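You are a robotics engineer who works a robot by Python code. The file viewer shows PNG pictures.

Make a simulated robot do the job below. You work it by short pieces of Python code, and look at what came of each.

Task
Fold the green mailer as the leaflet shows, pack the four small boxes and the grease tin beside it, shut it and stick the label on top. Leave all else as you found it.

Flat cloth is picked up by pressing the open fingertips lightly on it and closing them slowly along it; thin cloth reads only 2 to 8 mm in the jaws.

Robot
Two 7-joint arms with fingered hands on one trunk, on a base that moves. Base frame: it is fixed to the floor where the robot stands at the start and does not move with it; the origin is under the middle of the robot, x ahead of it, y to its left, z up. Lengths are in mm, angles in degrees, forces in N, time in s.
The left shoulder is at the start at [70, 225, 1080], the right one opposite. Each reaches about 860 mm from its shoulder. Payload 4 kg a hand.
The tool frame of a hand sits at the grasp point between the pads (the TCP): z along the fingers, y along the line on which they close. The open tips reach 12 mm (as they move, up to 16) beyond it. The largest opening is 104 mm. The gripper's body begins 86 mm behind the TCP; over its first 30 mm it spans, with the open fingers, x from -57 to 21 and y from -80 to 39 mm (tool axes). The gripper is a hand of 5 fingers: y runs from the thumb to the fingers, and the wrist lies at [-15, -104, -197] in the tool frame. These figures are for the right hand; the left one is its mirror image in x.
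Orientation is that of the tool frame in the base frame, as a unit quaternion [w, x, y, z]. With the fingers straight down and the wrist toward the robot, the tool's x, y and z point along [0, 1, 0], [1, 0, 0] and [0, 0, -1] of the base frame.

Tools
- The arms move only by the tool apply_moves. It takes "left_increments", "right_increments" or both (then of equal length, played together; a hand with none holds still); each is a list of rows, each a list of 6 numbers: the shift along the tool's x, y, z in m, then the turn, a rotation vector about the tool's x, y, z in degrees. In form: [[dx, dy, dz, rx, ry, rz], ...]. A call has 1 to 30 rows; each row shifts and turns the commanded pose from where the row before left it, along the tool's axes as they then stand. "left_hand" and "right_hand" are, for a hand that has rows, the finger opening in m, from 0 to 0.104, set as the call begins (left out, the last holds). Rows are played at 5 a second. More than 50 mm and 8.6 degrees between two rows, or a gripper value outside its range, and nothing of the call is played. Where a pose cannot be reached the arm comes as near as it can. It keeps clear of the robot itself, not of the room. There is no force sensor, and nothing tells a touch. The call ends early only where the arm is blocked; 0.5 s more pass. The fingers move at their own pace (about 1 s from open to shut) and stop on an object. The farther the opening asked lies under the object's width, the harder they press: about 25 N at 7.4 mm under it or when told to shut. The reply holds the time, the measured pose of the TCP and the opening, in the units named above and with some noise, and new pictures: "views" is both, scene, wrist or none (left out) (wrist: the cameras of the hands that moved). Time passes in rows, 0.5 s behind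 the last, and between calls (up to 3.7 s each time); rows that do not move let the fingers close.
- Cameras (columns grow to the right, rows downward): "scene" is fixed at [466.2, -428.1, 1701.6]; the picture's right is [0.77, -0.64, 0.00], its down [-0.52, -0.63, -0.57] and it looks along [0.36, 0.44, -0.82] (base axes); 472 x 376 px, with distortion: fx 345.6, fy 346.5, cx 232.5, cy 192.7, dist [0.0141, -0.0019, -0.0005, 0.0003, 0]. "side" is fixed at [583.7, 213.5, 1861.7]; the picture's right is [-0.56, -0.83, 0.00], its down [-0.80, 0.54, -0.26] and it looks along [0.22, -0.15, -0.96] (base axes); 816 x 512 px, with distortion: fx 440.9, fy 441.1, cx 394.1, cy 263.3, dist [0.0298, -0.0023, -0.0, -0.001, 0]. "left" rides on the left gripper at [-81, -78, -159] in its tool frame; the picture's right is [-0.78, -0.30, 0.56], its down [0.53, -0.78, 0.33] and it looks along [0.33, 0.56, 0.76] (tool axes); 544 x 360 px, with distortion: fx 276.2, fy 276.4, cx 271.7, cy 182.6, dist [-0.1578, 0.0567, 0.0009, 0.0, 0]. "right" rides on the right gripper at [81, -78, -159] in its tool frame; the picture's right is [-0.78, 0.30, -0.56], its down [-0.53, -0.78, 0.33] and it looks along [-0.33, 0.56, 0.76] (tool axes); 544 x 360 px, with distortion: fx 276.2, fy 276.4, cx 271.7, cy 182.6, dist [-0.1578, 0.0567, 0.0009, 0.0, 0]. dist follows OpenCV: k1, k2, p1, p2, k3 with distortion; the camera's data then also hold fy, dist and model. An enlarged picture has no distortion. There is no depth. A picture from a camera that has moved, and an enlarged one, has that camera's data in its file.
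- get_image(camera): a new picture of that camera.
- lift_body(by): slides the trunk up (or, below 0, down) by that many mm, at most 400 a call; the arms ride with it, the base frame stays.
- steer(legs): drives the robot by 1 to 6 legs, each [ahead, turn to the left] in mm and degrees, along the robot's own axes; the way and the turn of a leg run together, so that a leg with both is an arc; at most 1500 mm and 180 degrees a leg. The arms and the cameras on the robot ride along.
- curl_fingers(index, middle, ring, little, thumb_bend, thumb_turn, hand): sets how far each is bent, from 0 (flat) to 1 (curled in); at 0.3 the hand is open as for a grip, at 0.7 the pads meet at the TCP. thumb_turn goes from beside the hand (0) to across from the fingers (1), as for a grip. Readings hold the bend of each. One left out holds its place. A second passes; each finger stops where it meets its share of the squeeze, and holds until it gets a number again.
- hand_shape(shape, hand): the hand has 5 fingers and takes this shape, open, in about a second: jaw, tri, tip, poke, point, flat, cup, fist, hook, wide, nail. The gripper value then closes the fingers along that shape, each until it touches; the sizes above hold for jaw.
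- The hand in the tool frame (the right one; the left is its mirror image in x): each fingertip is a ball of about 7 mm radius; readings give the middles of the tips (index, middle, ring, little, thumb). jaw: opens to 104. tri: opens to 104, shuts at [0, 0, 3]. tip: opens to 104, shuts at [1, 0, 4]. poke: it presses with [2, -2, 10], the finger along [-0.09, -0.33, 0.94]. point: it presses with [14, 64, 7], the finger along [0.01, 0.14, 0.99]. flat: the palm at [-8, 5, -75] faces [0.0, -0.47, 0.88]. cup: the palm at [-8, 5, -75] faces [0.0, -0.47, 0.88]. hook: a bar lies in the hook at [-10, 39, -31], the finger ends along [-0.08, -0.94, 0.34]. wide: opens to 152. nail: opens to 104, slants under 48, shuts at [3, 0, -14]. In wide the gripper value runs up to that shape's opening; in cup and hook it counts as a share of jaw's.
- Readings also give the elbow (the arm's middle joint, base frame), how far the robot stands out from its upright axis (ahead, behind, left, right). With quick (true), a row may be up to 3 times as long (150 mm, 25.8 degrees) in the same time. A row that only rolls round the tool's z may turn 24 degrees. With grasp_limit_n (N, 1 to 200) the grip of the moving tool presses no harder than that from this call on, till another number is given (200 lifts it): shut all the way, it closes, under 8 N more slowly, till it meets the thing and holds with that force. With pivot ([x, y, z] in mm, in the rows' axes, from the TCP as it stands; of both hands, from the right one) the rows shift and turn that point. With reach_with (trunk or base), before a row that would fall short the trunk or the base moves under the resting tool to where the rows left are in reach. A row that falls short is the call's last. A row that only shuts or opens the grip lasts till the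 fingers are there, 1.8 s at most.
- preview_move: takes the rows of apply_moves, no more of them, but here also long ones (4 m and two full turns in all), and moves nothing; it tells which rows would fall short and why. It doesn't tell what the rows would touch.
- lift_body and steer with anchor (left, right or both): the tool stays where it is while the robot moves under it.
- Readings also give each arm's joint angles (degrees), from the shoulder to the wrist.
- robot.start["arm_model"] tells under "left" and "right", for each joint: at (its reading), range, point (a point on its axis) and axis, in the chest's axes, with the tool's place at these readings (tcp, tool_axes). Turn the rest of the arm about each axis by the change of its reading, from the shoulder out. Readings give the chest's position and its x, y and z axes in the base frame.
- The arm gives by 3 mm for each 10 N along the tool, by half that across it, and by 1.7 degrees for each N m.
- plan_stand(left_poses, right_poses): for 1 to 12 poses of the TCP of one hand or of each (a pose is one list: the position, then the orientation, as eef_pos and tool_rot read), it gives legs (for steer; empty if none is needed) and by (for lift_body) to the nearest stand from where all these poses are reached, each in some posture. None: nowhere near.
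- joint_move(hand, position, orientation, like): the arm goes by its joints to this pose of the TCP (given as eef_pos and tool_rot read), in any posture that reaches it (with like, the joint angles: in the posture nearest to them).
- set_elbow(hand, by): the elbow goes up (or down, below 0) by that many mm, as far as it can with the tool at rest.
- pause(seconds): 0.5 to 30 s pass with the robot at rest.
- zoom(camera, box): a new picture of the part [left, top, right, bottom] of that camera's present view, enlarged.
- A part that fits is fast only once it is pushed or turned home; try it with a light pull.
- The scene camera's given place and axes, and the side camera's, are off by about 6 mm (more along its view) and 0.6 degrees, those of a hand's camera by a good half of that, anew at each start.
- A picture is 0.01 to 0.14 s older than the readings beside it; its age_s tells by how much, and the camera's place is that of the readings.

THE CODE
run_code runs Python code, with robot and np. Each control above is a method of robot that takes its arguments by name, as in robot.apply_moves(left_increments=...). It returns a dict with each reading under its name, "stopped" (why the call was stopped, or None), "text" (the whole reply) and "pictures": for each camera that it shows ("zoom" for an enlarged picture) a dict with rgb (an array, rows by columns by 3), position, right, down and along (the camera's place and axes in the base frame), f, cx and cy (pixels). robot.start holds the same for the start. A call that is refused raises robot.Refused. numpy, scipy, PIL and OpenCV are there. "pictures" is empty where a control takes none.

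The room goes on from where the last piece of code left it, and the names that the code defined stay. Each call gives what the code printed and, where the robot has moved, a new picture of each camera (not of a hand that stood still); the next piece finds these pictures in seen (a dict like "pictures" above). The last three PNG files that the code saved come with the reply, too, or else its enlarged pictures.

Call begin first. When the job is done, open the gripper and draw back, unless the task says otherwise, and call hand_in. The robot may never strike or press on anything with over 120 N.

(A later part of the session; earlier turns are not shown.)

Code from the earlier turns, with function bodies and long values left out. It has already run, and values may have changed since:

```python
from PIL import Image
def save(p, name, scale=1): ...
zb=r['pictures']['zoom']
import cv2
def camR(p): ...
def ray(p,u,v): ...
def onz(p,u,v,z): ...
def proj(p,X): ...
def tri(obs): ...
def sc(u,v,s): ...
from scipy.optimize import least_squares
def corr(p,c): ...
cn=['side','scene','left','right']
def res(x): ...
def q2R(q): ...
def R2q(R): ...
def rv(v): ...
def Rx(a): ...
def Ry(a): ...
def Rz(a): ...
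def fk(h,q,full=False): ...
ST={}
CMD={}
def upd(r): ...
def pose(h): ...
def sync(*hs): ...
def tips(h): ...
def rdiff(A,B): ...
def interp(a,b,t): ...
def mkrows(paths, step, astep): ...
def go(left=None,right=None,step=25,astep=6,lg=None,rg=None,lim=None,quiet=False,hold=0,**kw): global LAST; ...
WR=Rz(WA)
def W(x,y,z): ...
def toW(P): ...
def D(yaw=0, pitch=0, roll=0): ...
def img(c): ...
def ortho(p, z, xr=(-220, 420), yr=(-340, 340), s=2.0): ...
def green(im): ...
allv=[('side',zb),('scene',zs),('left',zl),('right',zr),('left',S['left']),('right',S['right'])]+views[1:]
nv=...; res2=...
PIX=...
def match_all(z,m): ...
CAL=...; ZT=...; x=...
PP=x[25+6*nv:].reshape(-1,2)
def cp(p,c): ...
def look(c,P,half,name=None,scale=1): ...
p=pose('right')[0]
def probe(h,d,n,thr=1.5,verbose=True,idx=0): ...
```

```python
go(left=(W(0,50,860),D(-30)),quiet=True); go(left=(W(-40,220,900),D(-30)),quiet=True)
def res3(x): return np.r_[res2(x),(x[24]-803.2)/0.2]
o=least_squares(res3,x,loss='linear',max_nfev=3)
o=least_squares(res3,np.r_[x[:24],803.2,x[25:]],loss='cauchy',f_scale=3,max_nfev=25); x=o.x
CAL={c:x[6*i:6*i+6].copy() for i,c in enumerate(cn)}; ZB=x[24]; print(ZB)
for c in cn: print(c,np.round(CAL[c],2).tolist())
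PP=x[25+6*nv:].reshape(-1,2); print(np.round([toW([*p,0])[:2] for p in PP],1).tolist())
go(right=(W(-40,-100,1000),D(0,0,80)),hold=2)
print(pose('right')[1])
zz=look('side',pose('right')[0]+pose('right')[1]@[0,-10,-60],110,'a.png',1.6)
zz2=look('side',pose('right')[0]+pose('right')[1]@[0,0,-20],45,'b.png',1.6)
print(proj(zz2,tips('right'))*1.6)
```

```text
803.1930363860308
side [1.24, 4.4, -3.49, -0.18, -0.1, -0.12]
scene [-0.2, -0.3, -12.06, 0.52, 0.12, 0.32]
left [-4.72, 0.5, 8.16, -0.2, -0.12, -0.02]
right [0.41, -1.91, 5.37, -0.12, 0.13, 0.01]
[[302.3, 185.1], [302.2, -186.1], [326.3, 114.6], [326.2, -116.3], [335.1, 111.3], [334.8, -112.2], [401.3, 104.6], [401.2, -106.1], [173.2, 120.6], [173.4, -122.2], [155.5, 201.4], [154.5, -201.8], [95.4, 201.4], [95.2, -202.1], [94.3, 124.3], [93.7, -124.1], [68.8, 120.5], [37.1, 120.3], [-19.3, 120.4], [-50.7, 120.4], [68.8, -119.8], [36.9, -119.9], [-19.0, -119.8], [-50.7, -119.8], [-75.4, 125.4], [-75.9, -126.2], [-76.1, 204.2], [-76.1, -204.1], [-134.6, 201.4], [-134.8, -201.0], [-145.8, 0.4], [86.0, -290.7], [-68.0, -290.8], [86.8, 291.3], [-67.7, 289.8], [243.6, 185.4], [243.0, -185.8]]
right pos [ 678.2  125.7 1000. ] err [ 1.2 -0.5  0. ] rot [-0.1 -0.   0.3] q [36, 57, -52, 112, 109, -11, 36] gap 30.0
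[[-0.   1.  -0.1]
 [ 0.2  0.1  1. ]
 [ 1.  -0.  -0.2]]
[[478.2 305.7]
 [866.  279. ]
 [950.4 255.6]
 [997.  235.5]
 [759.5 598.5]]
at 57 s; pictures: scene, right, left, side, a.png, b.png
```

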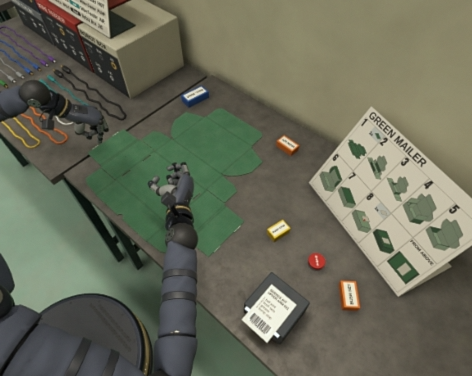

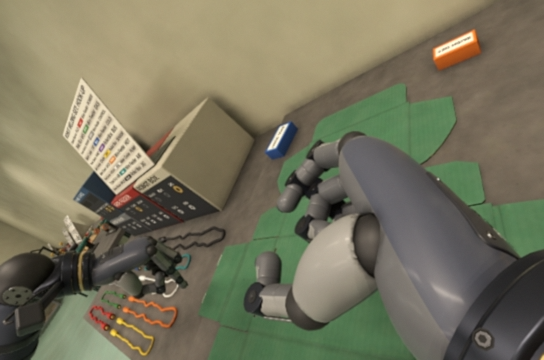

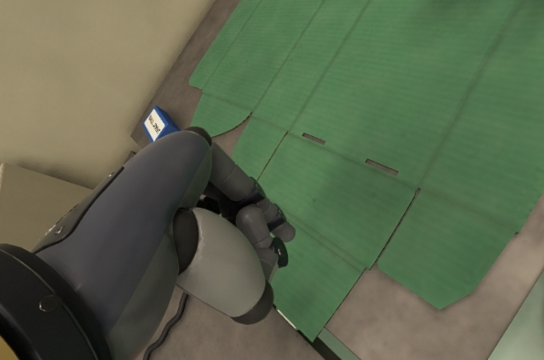

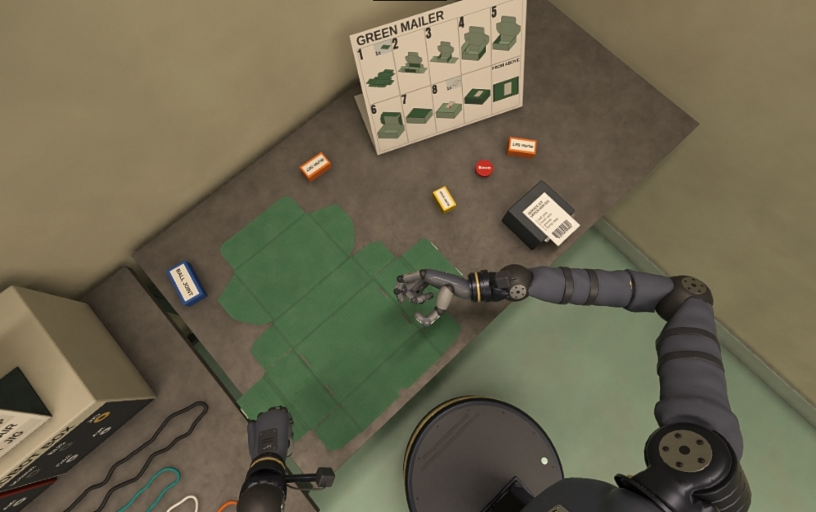

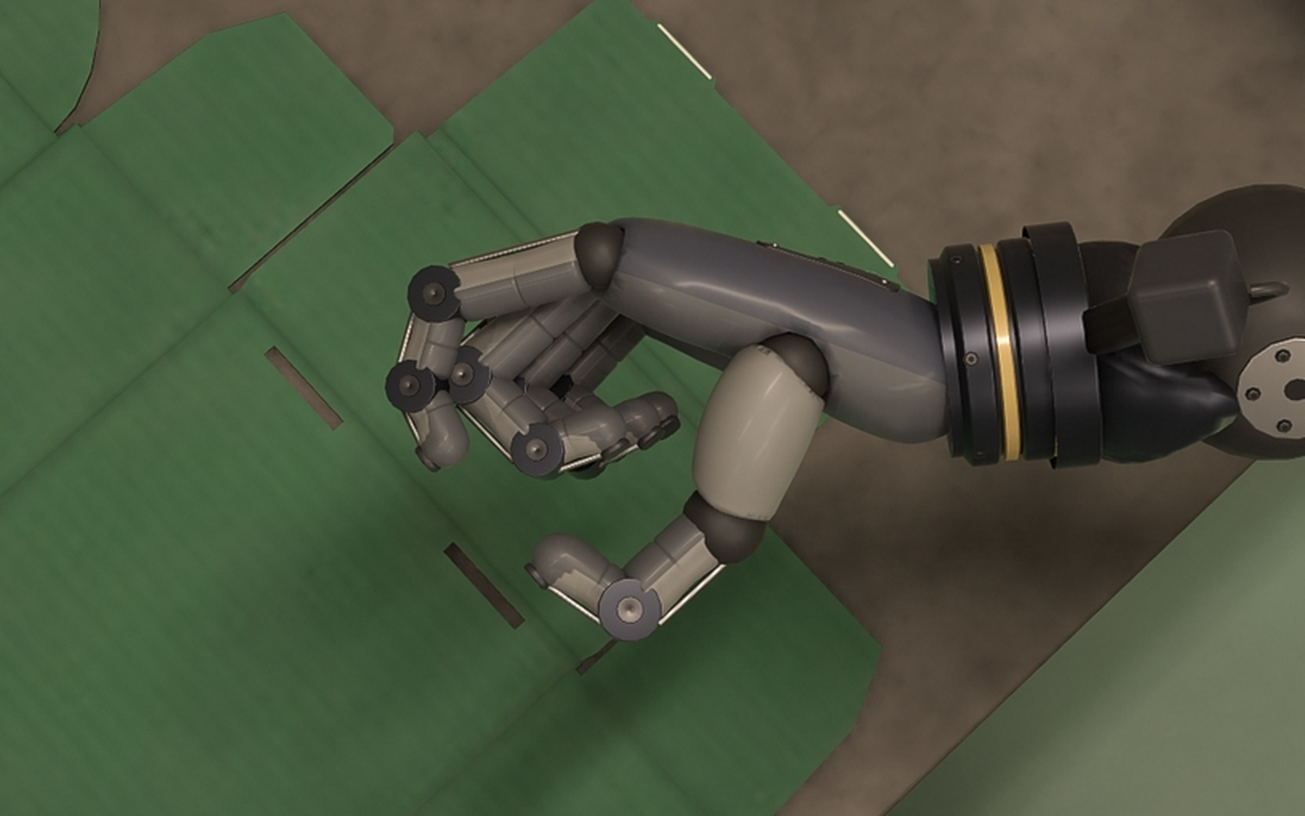

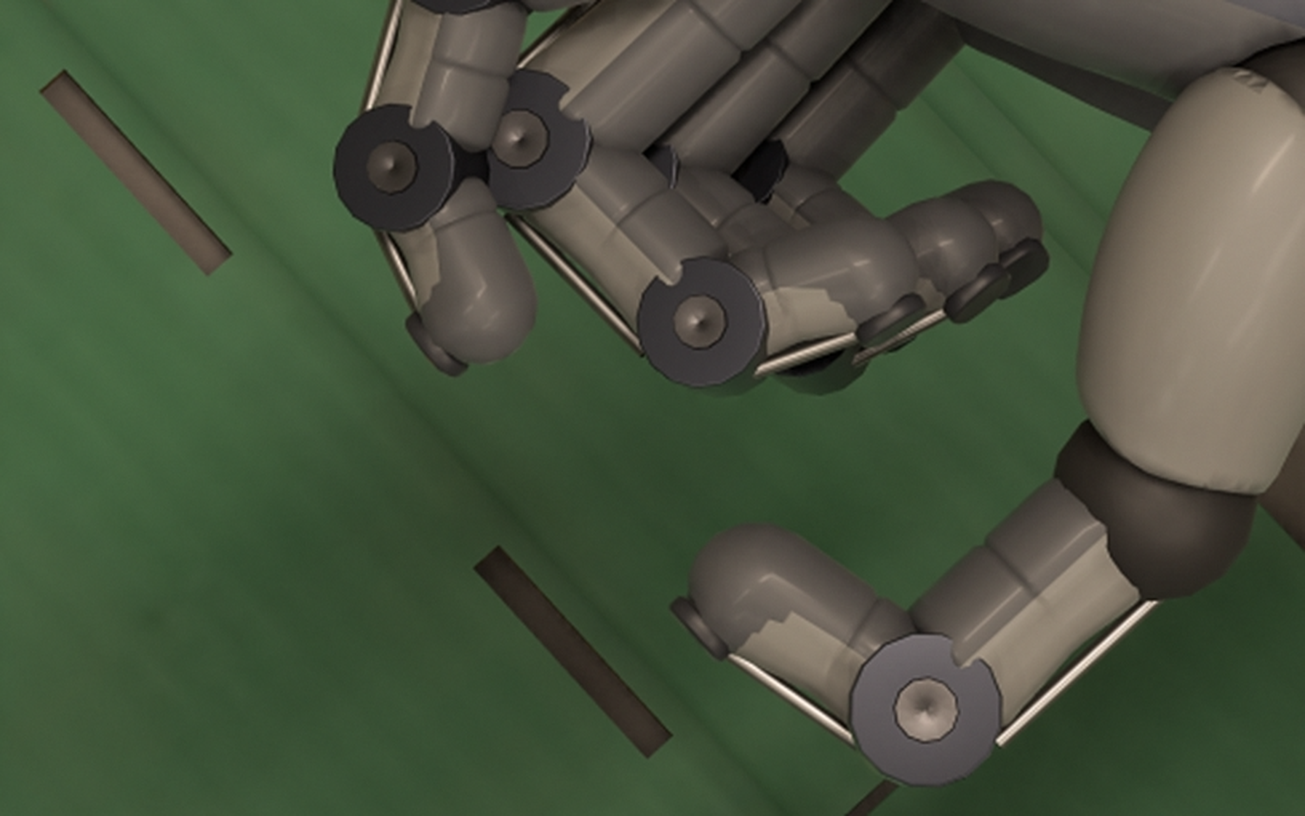

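```python
from PIL import ImageDraw
def planeview(p,O,U,V,ur,vr,s=3,grid=20,lab=True):
    us=np.arange(ur[0],ur[1],(1 if ur[1]>ur[0] else -1)/s); vs=np.arange(vr[0],vr[1],(1 if vr[1]>vr[0] else -1)/s)
    A,B=np.meshgrid(us,vs); P=np.array(O)+A[...,None]*np.array(U)+B[...,None]*np.array(V)
    c=(P.reshape(-1,3)-np.array(p['position']))@camR(p); x=c[:,0]/c[:,2]; y=c[:,1]/c[:,2]; bad=(c[:,2]<=1)|(x*x+y*y>2.5)
    if 'dist' in p:
        k1,k2,p1,p2,k3=p['dist']; r2=x*x+y*y; f=1+k1*r2+k2*r2*r2
        x,y=x*f+2*p1*x*y+p2*(r2+2*x*x), y*f+p1*(r2+2*y*y)+2*p2*x*y
    u=p['f']*x+p['cx']; v=p.get('fy',p['f'])*y+p['cy']; u[bad]=-10
    im=cv2.remap(np.asarray(p['rgb']),u.reshape(A.shape).astype('f4'),v.reshape(A.shape).astype('f4'),cv2.INTER_CUBIC)
    im=np.clip(255*(im/255.)**0.8,0,255).astype('uint8')
    im=Image.fromarray(im); d=ImageDraw.Draw(im,'RGBA')
    if grid:
        for g in range(int(np.ceil(min(ur)/grid))*grid,int(max(ur))+1,grid):
            a=abs(g-ur[0])*s; d.line([a,0,a,im.height],fill=(255,255,255,110 if g==0 else 40)); d.text((a+2,0),str(g),fill=(255,255,0,255))
        for g in range(int(np.ceil(min(vr)/grid))*grid,int(max(vr))+1,grid):
            a=abs(g-vr[0])*s; d.line([0,a,im.width,a],fill=(255,255,255,110 if g==0 else 40)); d.text((0,a+1),str(g),fill=(255,255,0,255))
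    return im
def mont(ims,cols):
    w=max(i.width for i in ims);h=max(i.height for i in ims); M=Image.new('RGB',(w*cols,h*((len(ims)+cols-1)//cols)))
    for k,i in enumerate(ims): M.paste(i,((k%cols)*w,(k//cols)*h))
    return M
def prof(t):
    p,R=pose('right'); z=look('side',p+R@[0,0,-60],130)
    im=planeview(z,p+R@[4,0,0],R[:,1],R[:,2],(-100,120),(-150,25),s=2.2); ImageDraw.Draw(im).text((200,20),t,fill=(255,255,255)); print(t,ST['right_fingertips'],ST['right_bend']); return im
ims=[prof('nail30')]
for sh,g in [('poke',None),('point',None),('tip',0),('jaw',0),('jaw',50)]:
    upd(robot.hand_shape(shape=sh,hand='right'))
    go(right=CMD['right'],rg=g,hold=5,quiet=True); ims.append(prof(sh+str(g)))
upd(robot.curl_fingers(index=0,middle=1,ring=1,little=1,thumb_bend=1,thumb_turn=1,hand='right')); upd(robot.pause(seconds=1)); ims.append(prof('i0'))
upd(robot.curl_fingers(index=0.5,hand='right')); upd(robot.pause(seconds=1)); ims.append(prof('i.5'))
upd(robot.hand_shape(shape='flat',hand='right')); upd(robot.pause(seconds=1)); ims.append(prof('flat'))
mont(ims,3).save('a.png')
```

```text
nail30 [[2.4, 22.0, -13.5], [-9.1, -4.1, -47.0], [-24.4, -7.2, -55.8], [-36.9, -8.0, -61.4], [2.2, -22.9, -14.5]] [0.7, 0.93, 0.95, 0.96, 0.5, 1.0]
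pokeNone [[3.3, 0.3, 3.0], [-8.4, -3.8, -46.8], [-25.3, -7.0, -54.7], [-36.8, -8.3, -62.2], [5.7, -3.7, -41.1]] [0.71, 0.93, 0.95, 0.96, 1.0, 1.0]
pointNone [[14.5, 62.6, 0.0], [-9.4, -7.7, -57.3], [-25.0, -9.7, -62.8], [-37.0, -10.3, -67.4], [17.8, 31.0, -26.7]] [0.29, 1.0, 1.0, 1.0, 0.99, 0.87]
tip0 [[3.0, -5.6, 0.7], [-8.9, -5.4, -53.6], [-25.1, -6.7, -59.8], [-36.7, -7.8, -66.2], [-6.9, 1.0, 1.5]] [0.72, 0.97, 0.98, 0.99, 0.7, 1.0]
jaw0 [[5.9, 4.1, 4.4], [-11.9, 3.1, 3.0], [-28.1, 4.2, -0.3], [-41.5, 6.1, -12.6], [-2.6, 1.1, 0.7]] [0.7, 0.71, 0.71, 0.71, 0.72, 1.0]
jaw50 [[5.7, 31.8, 3.7], [-11.5, 32.2, 4.2], [-26.9, 32.8, 0.3], [-43.0, 36.2, -11.9], [-0.1, -32.9, 3.1]] [0.51, 0.51, 0.51, 0.51, 0.51, 1.0]
i0 [[12.5, 97.7, -25.2], [-10.1, -19.2, -41.3], [-23.1, -23.5, -43.7], [-32.4, -19.9, -39.9], [11.6, 35.9, -33.9]] [0.0, 0.91, 0.9, 0.87, 1.0, 0.92]
i.5 [[6.9, 40.9, 4.1], [-10.0, -7.5, -58.3], [-25.0, -9.7, -62.4], [-35.3, -12.3, -65.4], [11.8, 33.7, -31.6]] [0.44, 1.0, 1.0, 0.99, 1.0, 0.93]
flat [[11.7, 96.0, -24.5], [-10.4, 106.5, -19.8], [-32.7, 96.8, -24.5], [-55.7, 75.5, -37.3], [40.2, 55.7, -47.0]] [0.0, 0.0, 0.0, 0.0, 0.71, 0.0]
at 85 s; pictures: scene, right, side, a.png
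```

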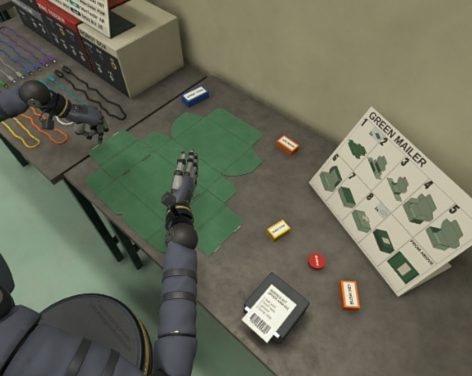

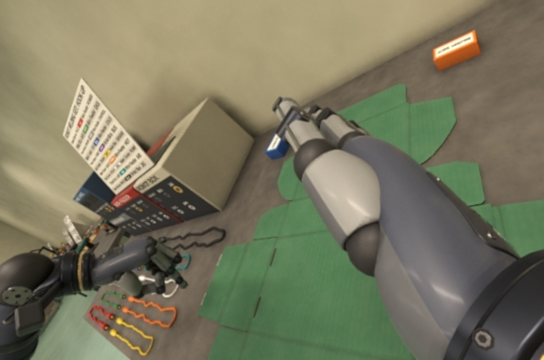

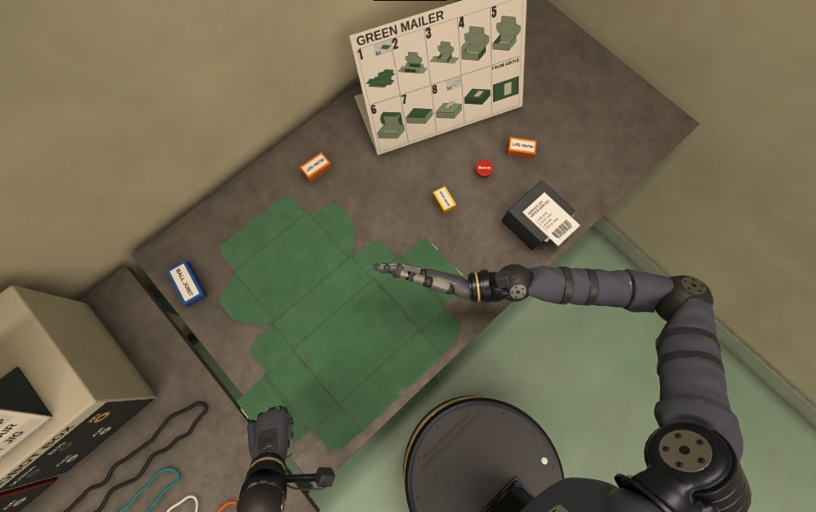

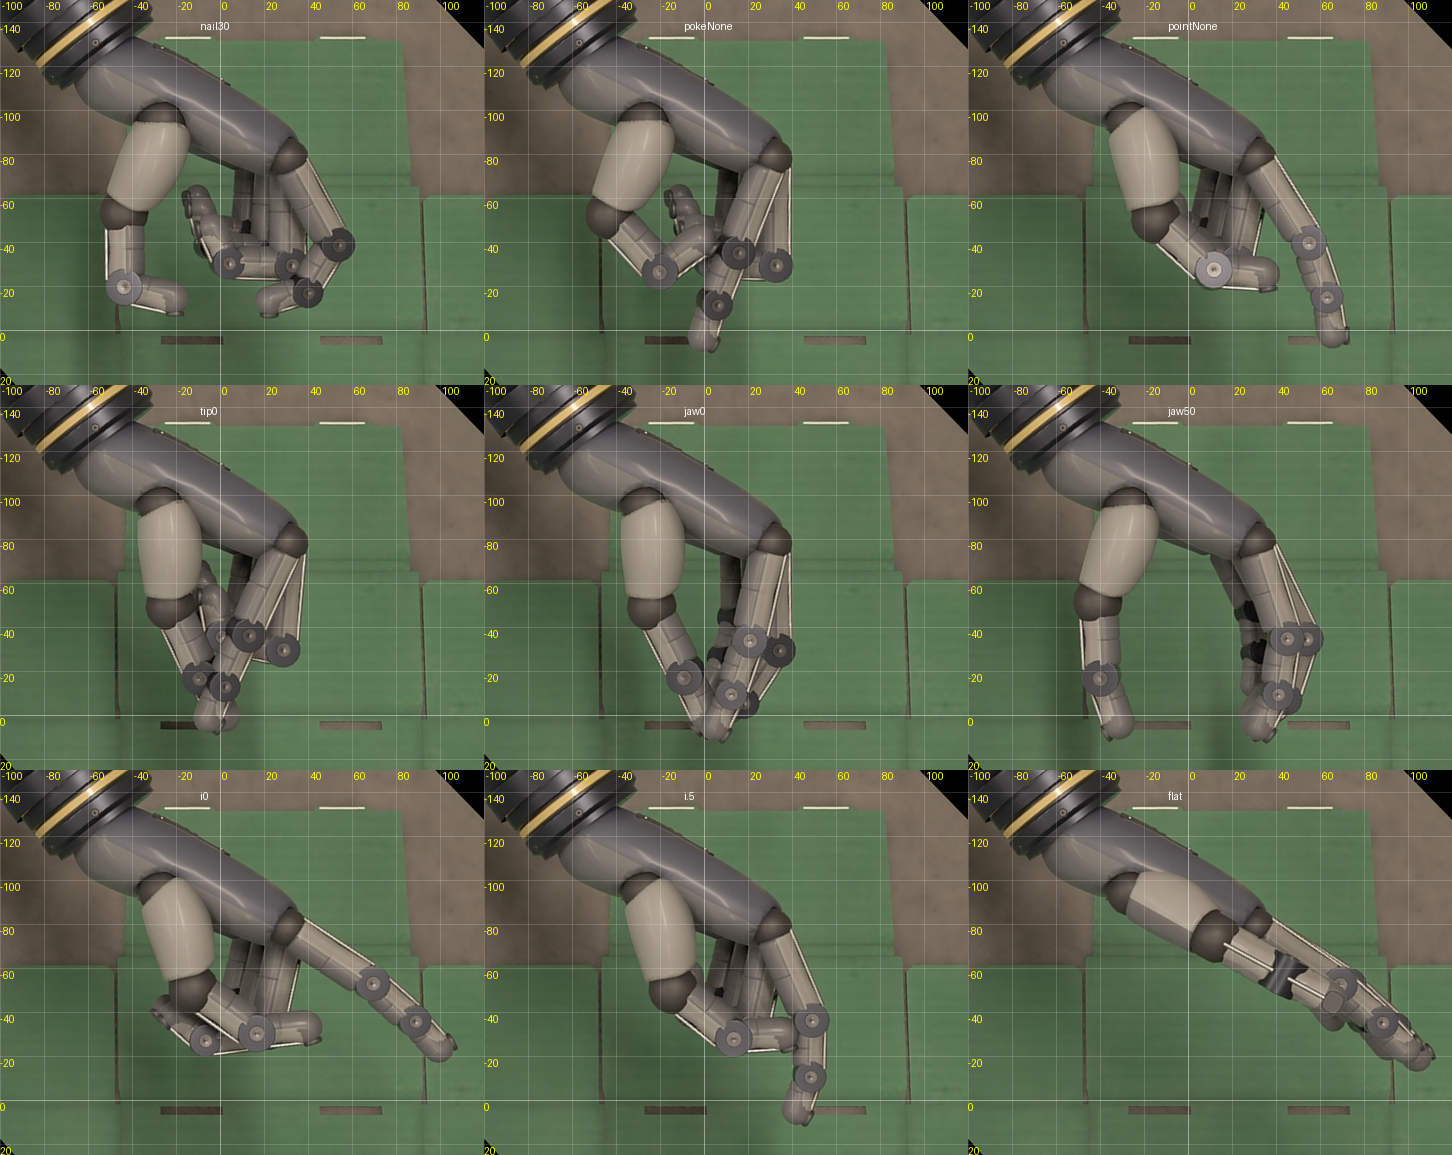

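```python
upd(robot.hand_shape(shape='nail',hand='right'))
go(right=(W(-130,-50,900),D(0)),rg=44,hold=3,left=(W(35,50,840),D(-70)))
print(ST['right_fingertips'],ST['right_bend'])
upd(robot.curl_fingers(index=0.95,hand='right')); upd(robot.pause(seconds=.5))
print(ST['right_fingertips'],ST['right_bend'])
go(left=(W(35,50,811),D(-70)),step=8)
def at(Pw,R,off): return (np.array(Pw,float)-R@np.array(off,float),R)
TH=np.array(ST['right_fingertips'][4])
go(right=at(W(-167,-50,820),D(0,-4),TH),step=15)
probe('right',[0,0,-1.5],12,thr=2.2,idx=4)
look('right',tips('right')[4],35,'a.png',2);
```

```text
left pos [729.4 285.4 839. ] err [ 0.1 -0.2 -1. ] rot [0.1 0.  0. ] q [50, 22, -48, 76, 68, -70, -35] gap 0.0
right pos [580.9 161.5 901.2] err [ 0.2 -1.   1.2] rot [-0.1  0.1  0.2] q [63, 28, -82, 127, 30, -101, 88] gap 43.4
[[1.1, 29.7, -14.2], [-9.6, -3.6, -47.9], [-24.4, -6.6, -55.2], [-36.0, -8.3, -61.8], [0.8, -30.1, -15.7]] [0.63, 0.93, 0.95, 0.96, 0.41, 1.0]
[[5.3, -7.3, -43.0], [-9.6, -3.6, -47.9], [-24.4, -6.6, -55.2], [-36.0, -8.3, -61.8], [0.8, -30.1, -15.7]] [0.91, 0.93, 0.95, 0.96, 0.41, 1.0]
left pos [728.  283.4 813.8] err [-1.3 -2.2  2.8] rot [-0.2 -0.1  0. ] q [48, 21, -48, 74, 68, -67, -37] gap 0.0
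right pos [574.5 157.8 802.8] err [ 1.7 -2.8  0.6] rot [-0.3  0.   0.3] q [55, 29, -88, 119, 23, -90, 88] gap 23.4
0 cmd [-138.1  -50.8  800.7] tcp [-137.7  -52.4  801.3] tip [-166.8  -51.5  818.8] lag -0.0 [0.8, -30.1, -15.7]
1 cmd [-138.1  -50.8  799.2] tcp [-138.   -53.   800.6] tip [-167.1  -52.1  818.2] lag 0.8 [0.8, -30.1, -15.7]
2 cmd [-138.1  -50.8  797.7] tcp [-136.5  -52.2  799.1] tip [-165.5  -51.3  816.7] lag 0.8 [0.8, -30.1, -15.7]
3 cmd [-138.1  -50.8  796.2] tcp [-137.3  -51.9  795.4] tip [-166.3  -51.   812.9] lag -1.4 [0.8, -30.1, -15.7]
4 cmd [-138.1  -50.8  794.7] tcp [-137.3  -51.1  794.9] tip [-166.4  -50.2  812.5] lag -0.4 [0.8, -30.1, -15.7]
5 cmd [-138.1  -50.8  793.2] tcp [-137.9  -51.9  793.7] tip [-166.9  -51.   811.3] lag -0.1 [0.8, -30.1, -15.7]
6 cmd [-138.1  -50.8  791.7] tcp [-137.3  -51.4  791.6] tip [-166.3  -50.5  809.2] lag -0.7 [0.8, -30.1, -15.7]
7 cmd [-138.1  -50.8  790.2] tcp [-136.9  -50.9  791.4] tip [-165.9  -50.   809.1] lag 0.7 [0.8, -30.1, -15.7]
8 cmd [-138.1  -50.8  788.7] tcp [-137.2  -50.3  791. ] tip [-164.4  -48.6  807.9] lag 1.0 [1.6, -28.3, -15.0]
9 cmd [-138.1  -50.8  787.2] tcp [-137.4  -50.3  790.9] tip [-164.6  -48.6  807.8] lag 2.4 [1.6, -28.3, -15.0]
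at 102 s; pictures: scene, right, left, side, a.png
```

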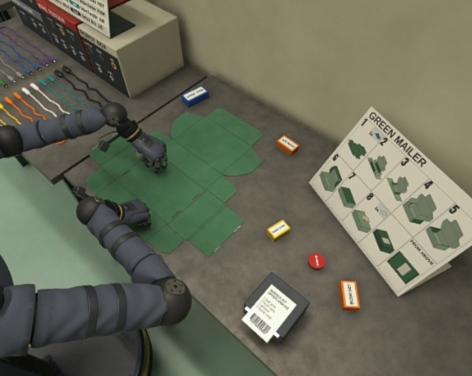

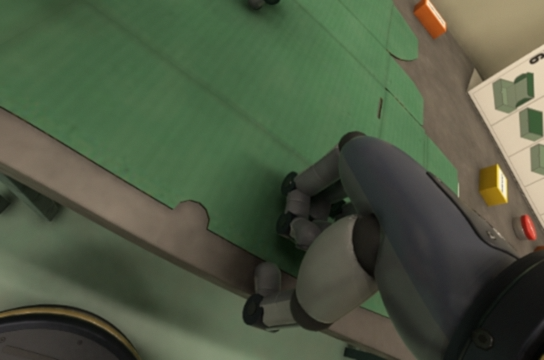

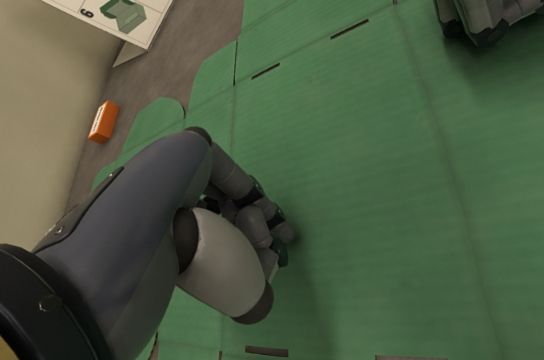

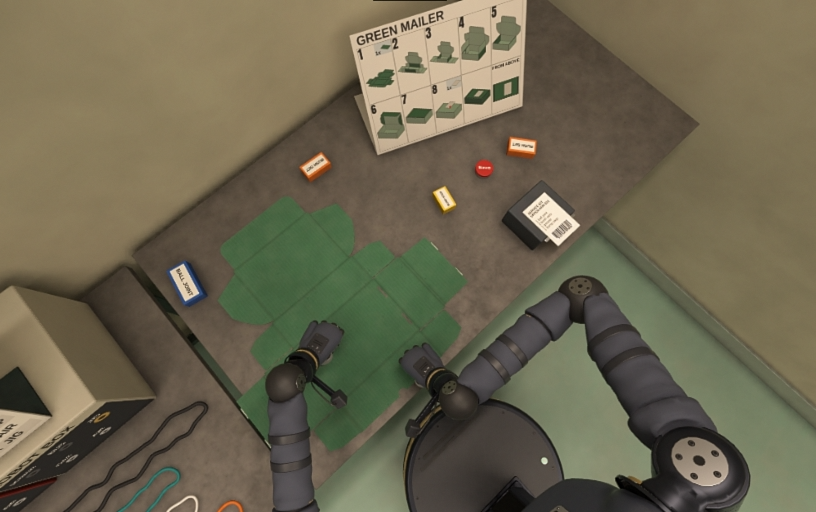

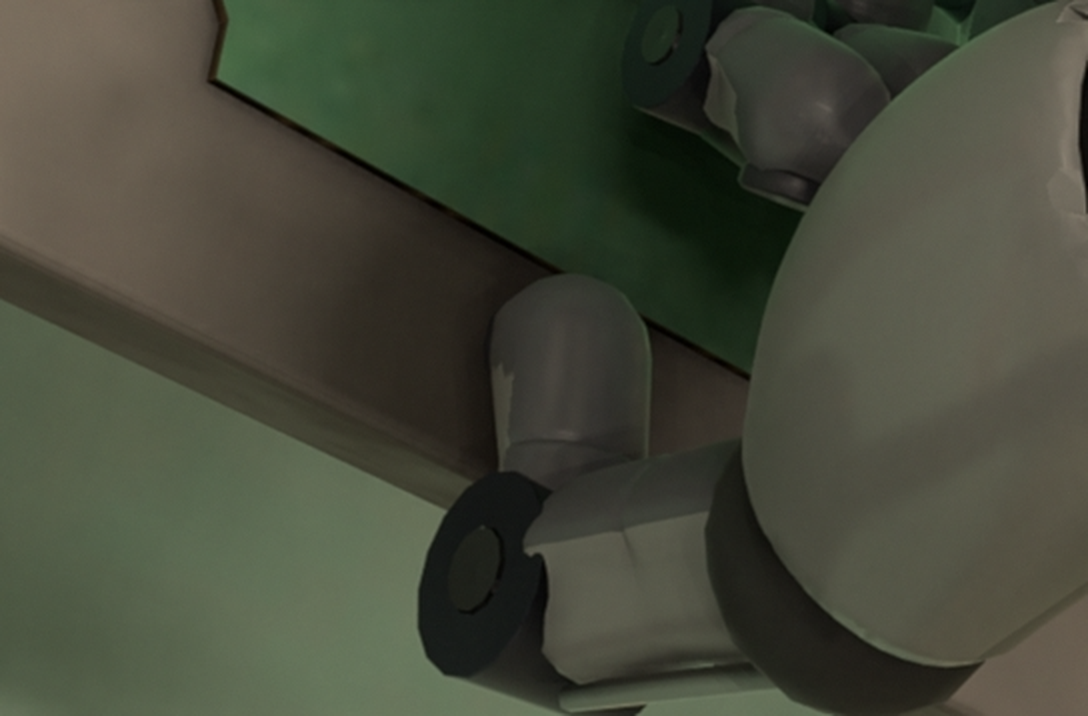

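```python
def rel(h,dx,dy,dz,**k): return go(**{h:(CMD[h][0]+WR@np.array([dx,dy,dz],float),CMD[h][1])},**k)
def bright(z,s=1,g=0.7):
    im=Image.fromarray(np.clip(255*(np.asarray(z['rgb'])/255.)**g,0,255).astype('uint8'))
    return im.resize((int(im.width*s),int(im.height*s)),Image.LANCZOS) if s!=1 else im
rel('right',0,0,2,quiet=True)
ims=[]
for i in range(6):
    rel('right',3,0,0,quiet=True,hold=1)
    print(toW(CMD['right'][0]),toW(pose('right')[0]),toW(tips('right')[4]),ST['right_fingertips'][4])
    ims.append(bright(look('right',tips('right')[4],28),.9))
mont(ims,3).save('a.png')
```

```text
[-135.1  -50.8  789.2] [-134.3  -51.   791.2] [-162.5  -49.4  808.7] [1.5, -29.3, -15.5]
[-132.1  -50.8  789.2] [-131.5  -50.3  791. ] [-159.6  -48.8  808.5] [1.5, -29.3, -15.5]
[-129.1  -50.8  789.2] [-130.1  -50.5  792.3] [-158.2  -49.1  809.8] [1.5, -29.3, -15.5]
[-126.1  -50.8  789.2] [-127.2  -51.4  791.2] [-155.3  -49.9  808.7] [1.5, -29.3, -15.5]
[-123.1  -50.8  789.2] [-124.4  -50.5  792.3] [-154.1  -49.3  809.4] [1.2, -30.8, -15.0]
[-120.1  -50.8  789.2] [-120.6  -50.   792.7] [-150.3  -48.8  809.8] [1.2, -30.8, -15.0]
at 107 s; pictures: scene, right, side, a.png
```

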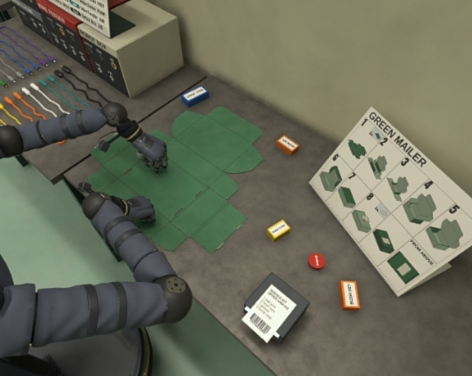

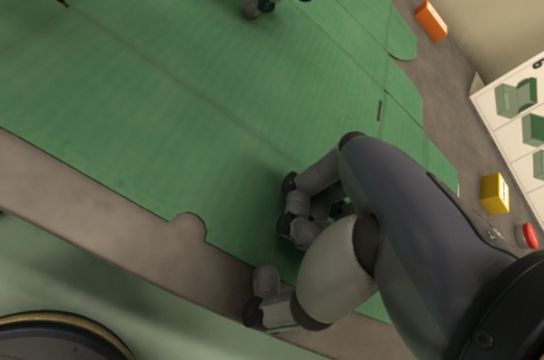

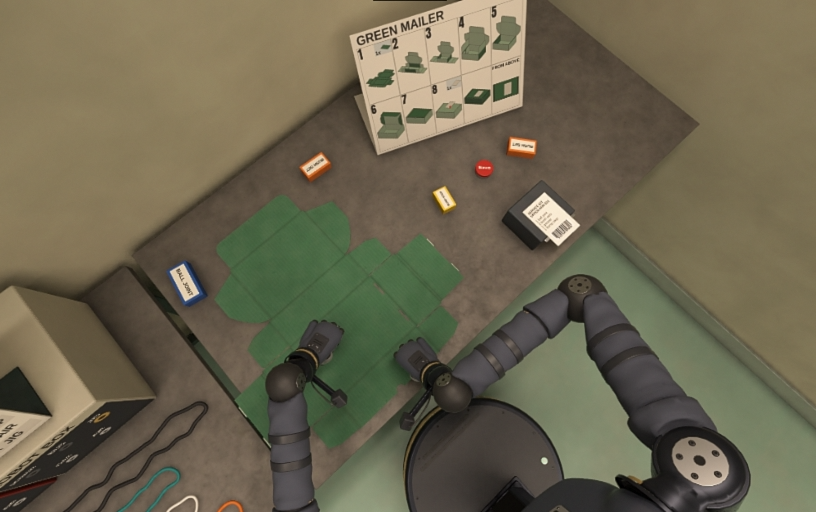

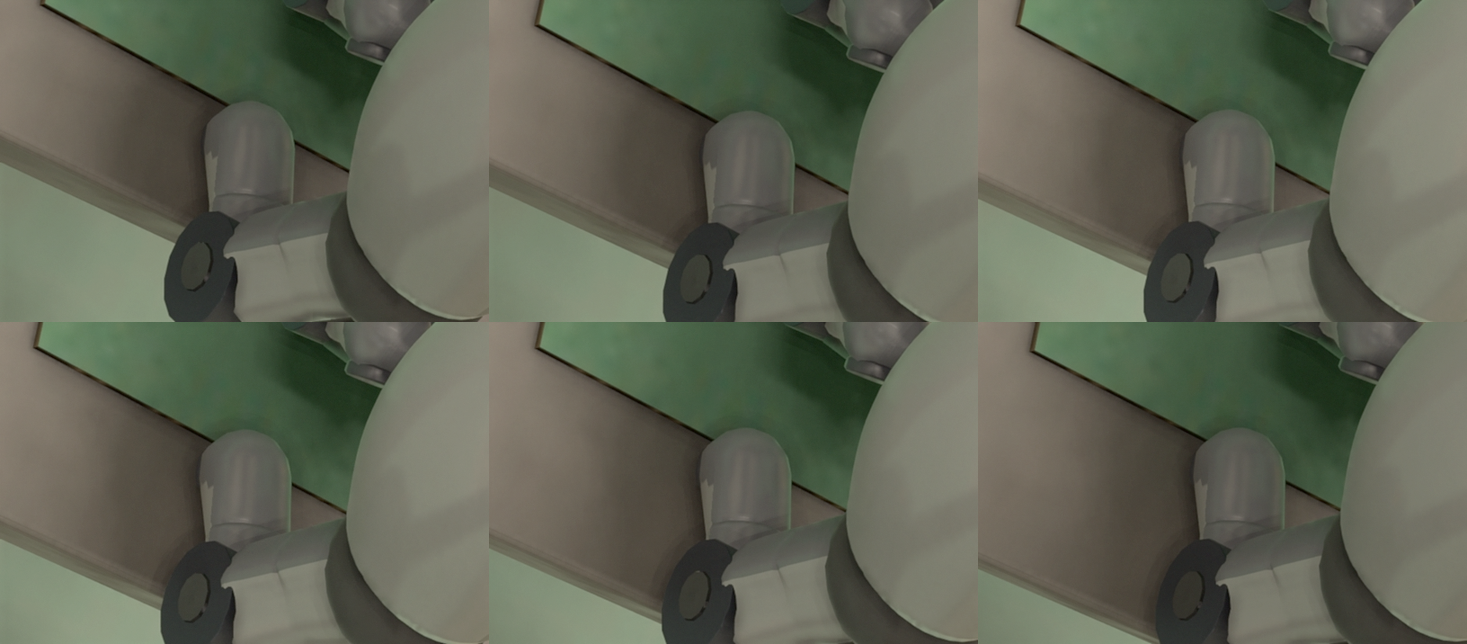

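```python
ims=[]
for i in range(6):
    rel('right',0.5,0,3,quiet=True,hold=1)
    print(toW(CMD['right'][0]),toW(pose('right')[0]),toW(tips('right')[4]),ST['right_fingertips'][4],toW(tips('left')[0]))
    ims.append(bright(look('right',tips('right')[4],28),.9))
mont(ims,3).save('a.png')
```

```text
[-119.6  -50.8  792.2] [-119.2  -50.9  792.7] [-149.1  -49.7  808.7] [1.1, -30.9, -13.9] [ 33.4  47.1 809.5]
[-119.1  -50.8  795.2] [-120.   -50.6  796. ] [-149.9  -49.5  812. ] [1.1, -30.9, -13.9] [ 32.6  48.9 809.5]
[-118.6  -50.8  798.2] [-118.7  -52.1  799. ] [-147.7  -51.   816.2] [1.1, -30.1, -15.2] [ 30.4  48.1 811.8]
[-118.1  -50.8  801.2] [-118.1  -50.5  801.3] [-147.1  -49.3  818.6] [1.1, -30.1, -15.2] [ 28.5  55.6 812.4]
[-117.6  -50.8  804.2] [-116.2  -49.6  805.6] [-145.2  -48.4  822.8] [1.1, -30.1, -15.2] [ 27.5  56.2 811.6]
[-117.1  -50.8  807.2] [-117.5  -50.6  808.1] [-146.5  -49.4  825.3] [1.1, -30.1, -15.2] [ 28.2  51.9 812.3]
at 112 s; pictures: scene, right, side, a.png
```

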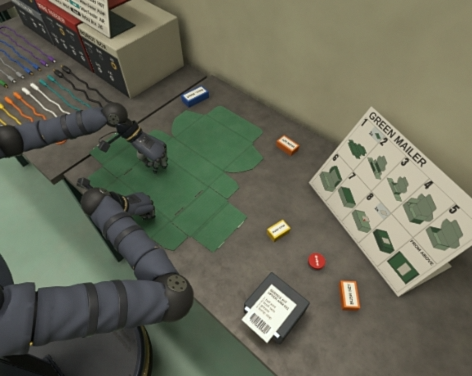

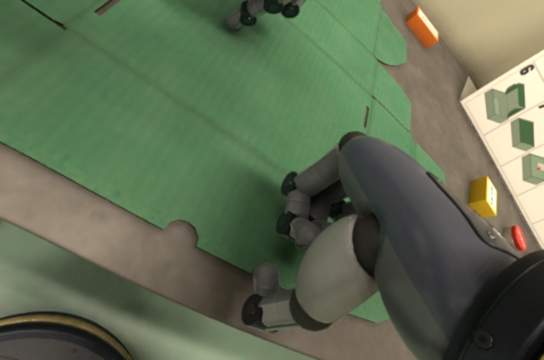

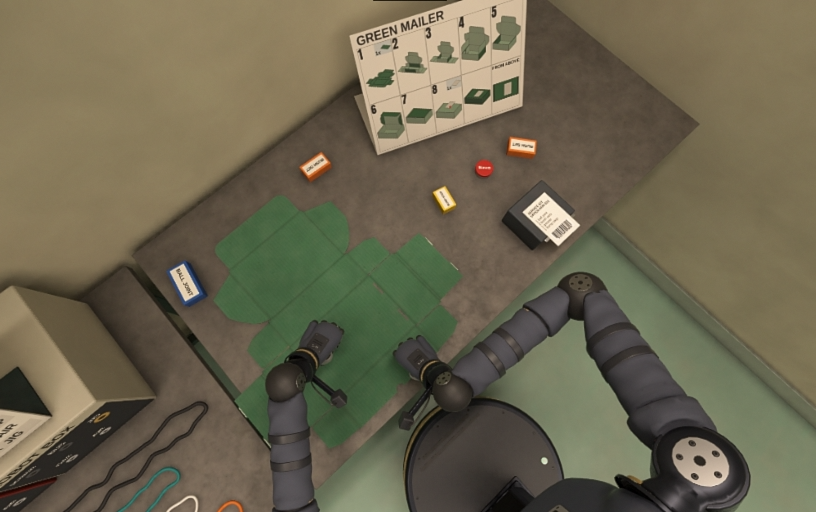

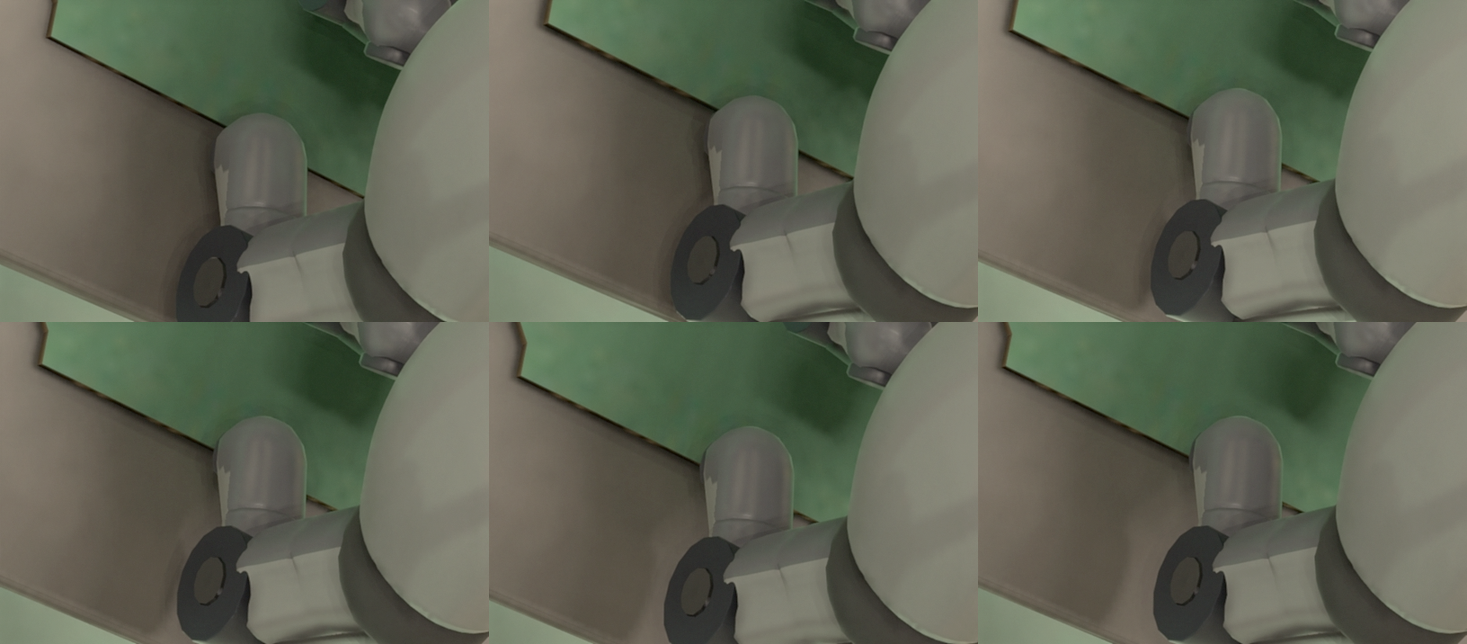

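```python
for i in range(4):
    upd(robot.pause(seconds=.5)); print(toW(pose('left')[0]),toW(CMD['left'][0]),ST['left_fingertips'][0],ST['left_bend'],ST['chest position'],ST['left_joint angles'])
look('right',tips('left')[0],45,'a.png',2);
```

```text
[ 31.8  49.9 814.4] [ 35.  50. 811.] [-2.7, -2.9, 2.0] [0.72, 0.93, 0.95, 0.96, 1.0, 1.0] [144.7, 144.5, 1181.4] [48.3, 21.2, -48.5, 73.9, 67.9, -67.1, -37.1]
[ 32.   50.2 814.4] [ 35.  50. 811.] [-3.0, -2.1, 2.0] [0.71, 0.93, 0.95, 0.96, 1.0, 1.0] [144.7, 144.5, 1181.3] [48.3, 21.2, -48.5, 73.9, 67.9, -67.1, -37.1]
[ 32.4  50.6 813.7] [ 35.  50. 811.] [-2.6, -0.4, 3.0] [0.71, 0.93, 0.95, 0.96, 1.0, 1.0] [144.3, 144.6, 1181.4] [48.4, 21.2, -48.4, 74.0, 68.0, -67.1, -37.1]
[ 32.4  50.6 814. ] [ 35.  50. 811.] [-1.7, 1.0, 3.0] [0.71, 0.93, 0.95, 0.96, 1.0, 1.0] [144.3, 144.6, 1181.3] [48.4, 21.2, -48.4, 74.0, 68.0, -67.2, -37.1]
at 114 s; pictures: scene, side, a.png
```

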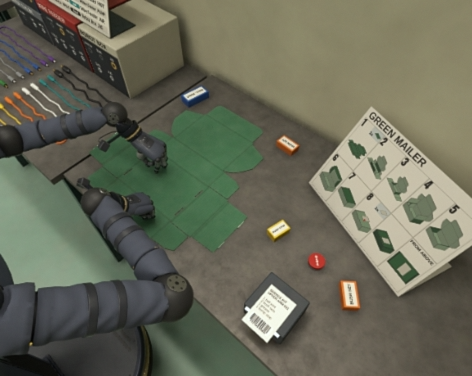

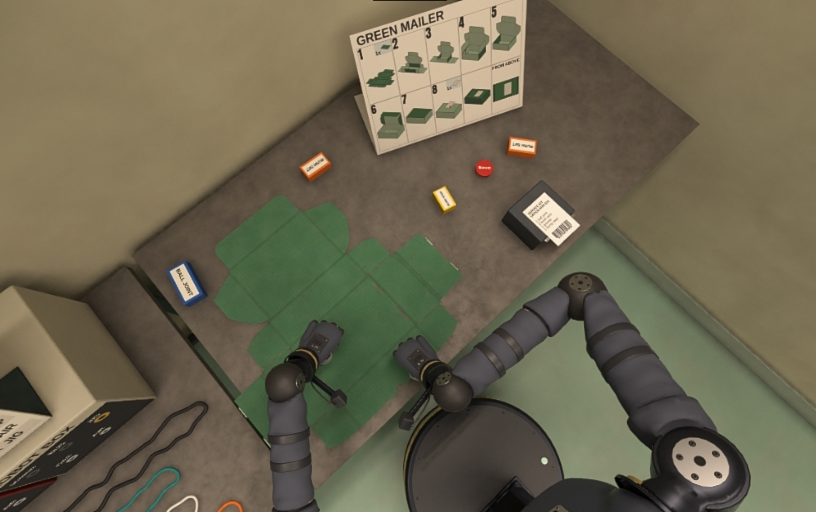

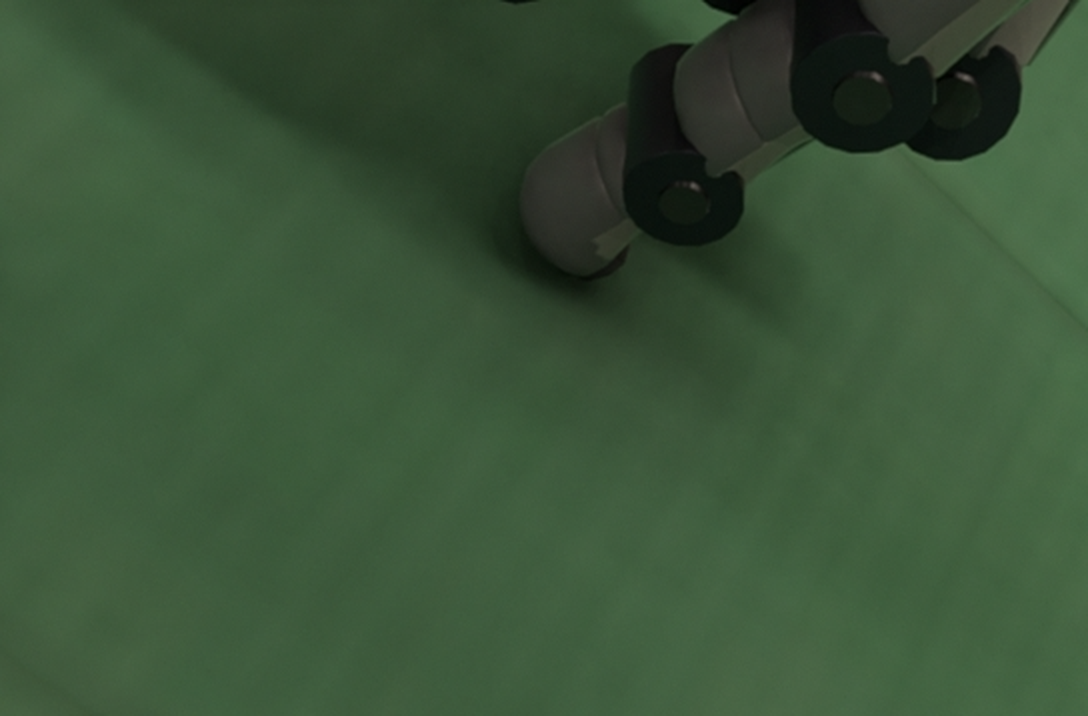

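```python
zc=cp(zb,'side')
X_,Y_,Z_=WR.T
im=planeview(zc,W(0,0,803.2),Y_,X_,(10,-305),(110,-165),s=4.2,grid=20); im.save('a.png')
im=planeview(zc,W(0,0,803.2),Y_,X_,(10,-225),(415,85),s=4,grid=20); im.save('b.png')
```

```text
at 114 s; pictures: a.png, b.png
```

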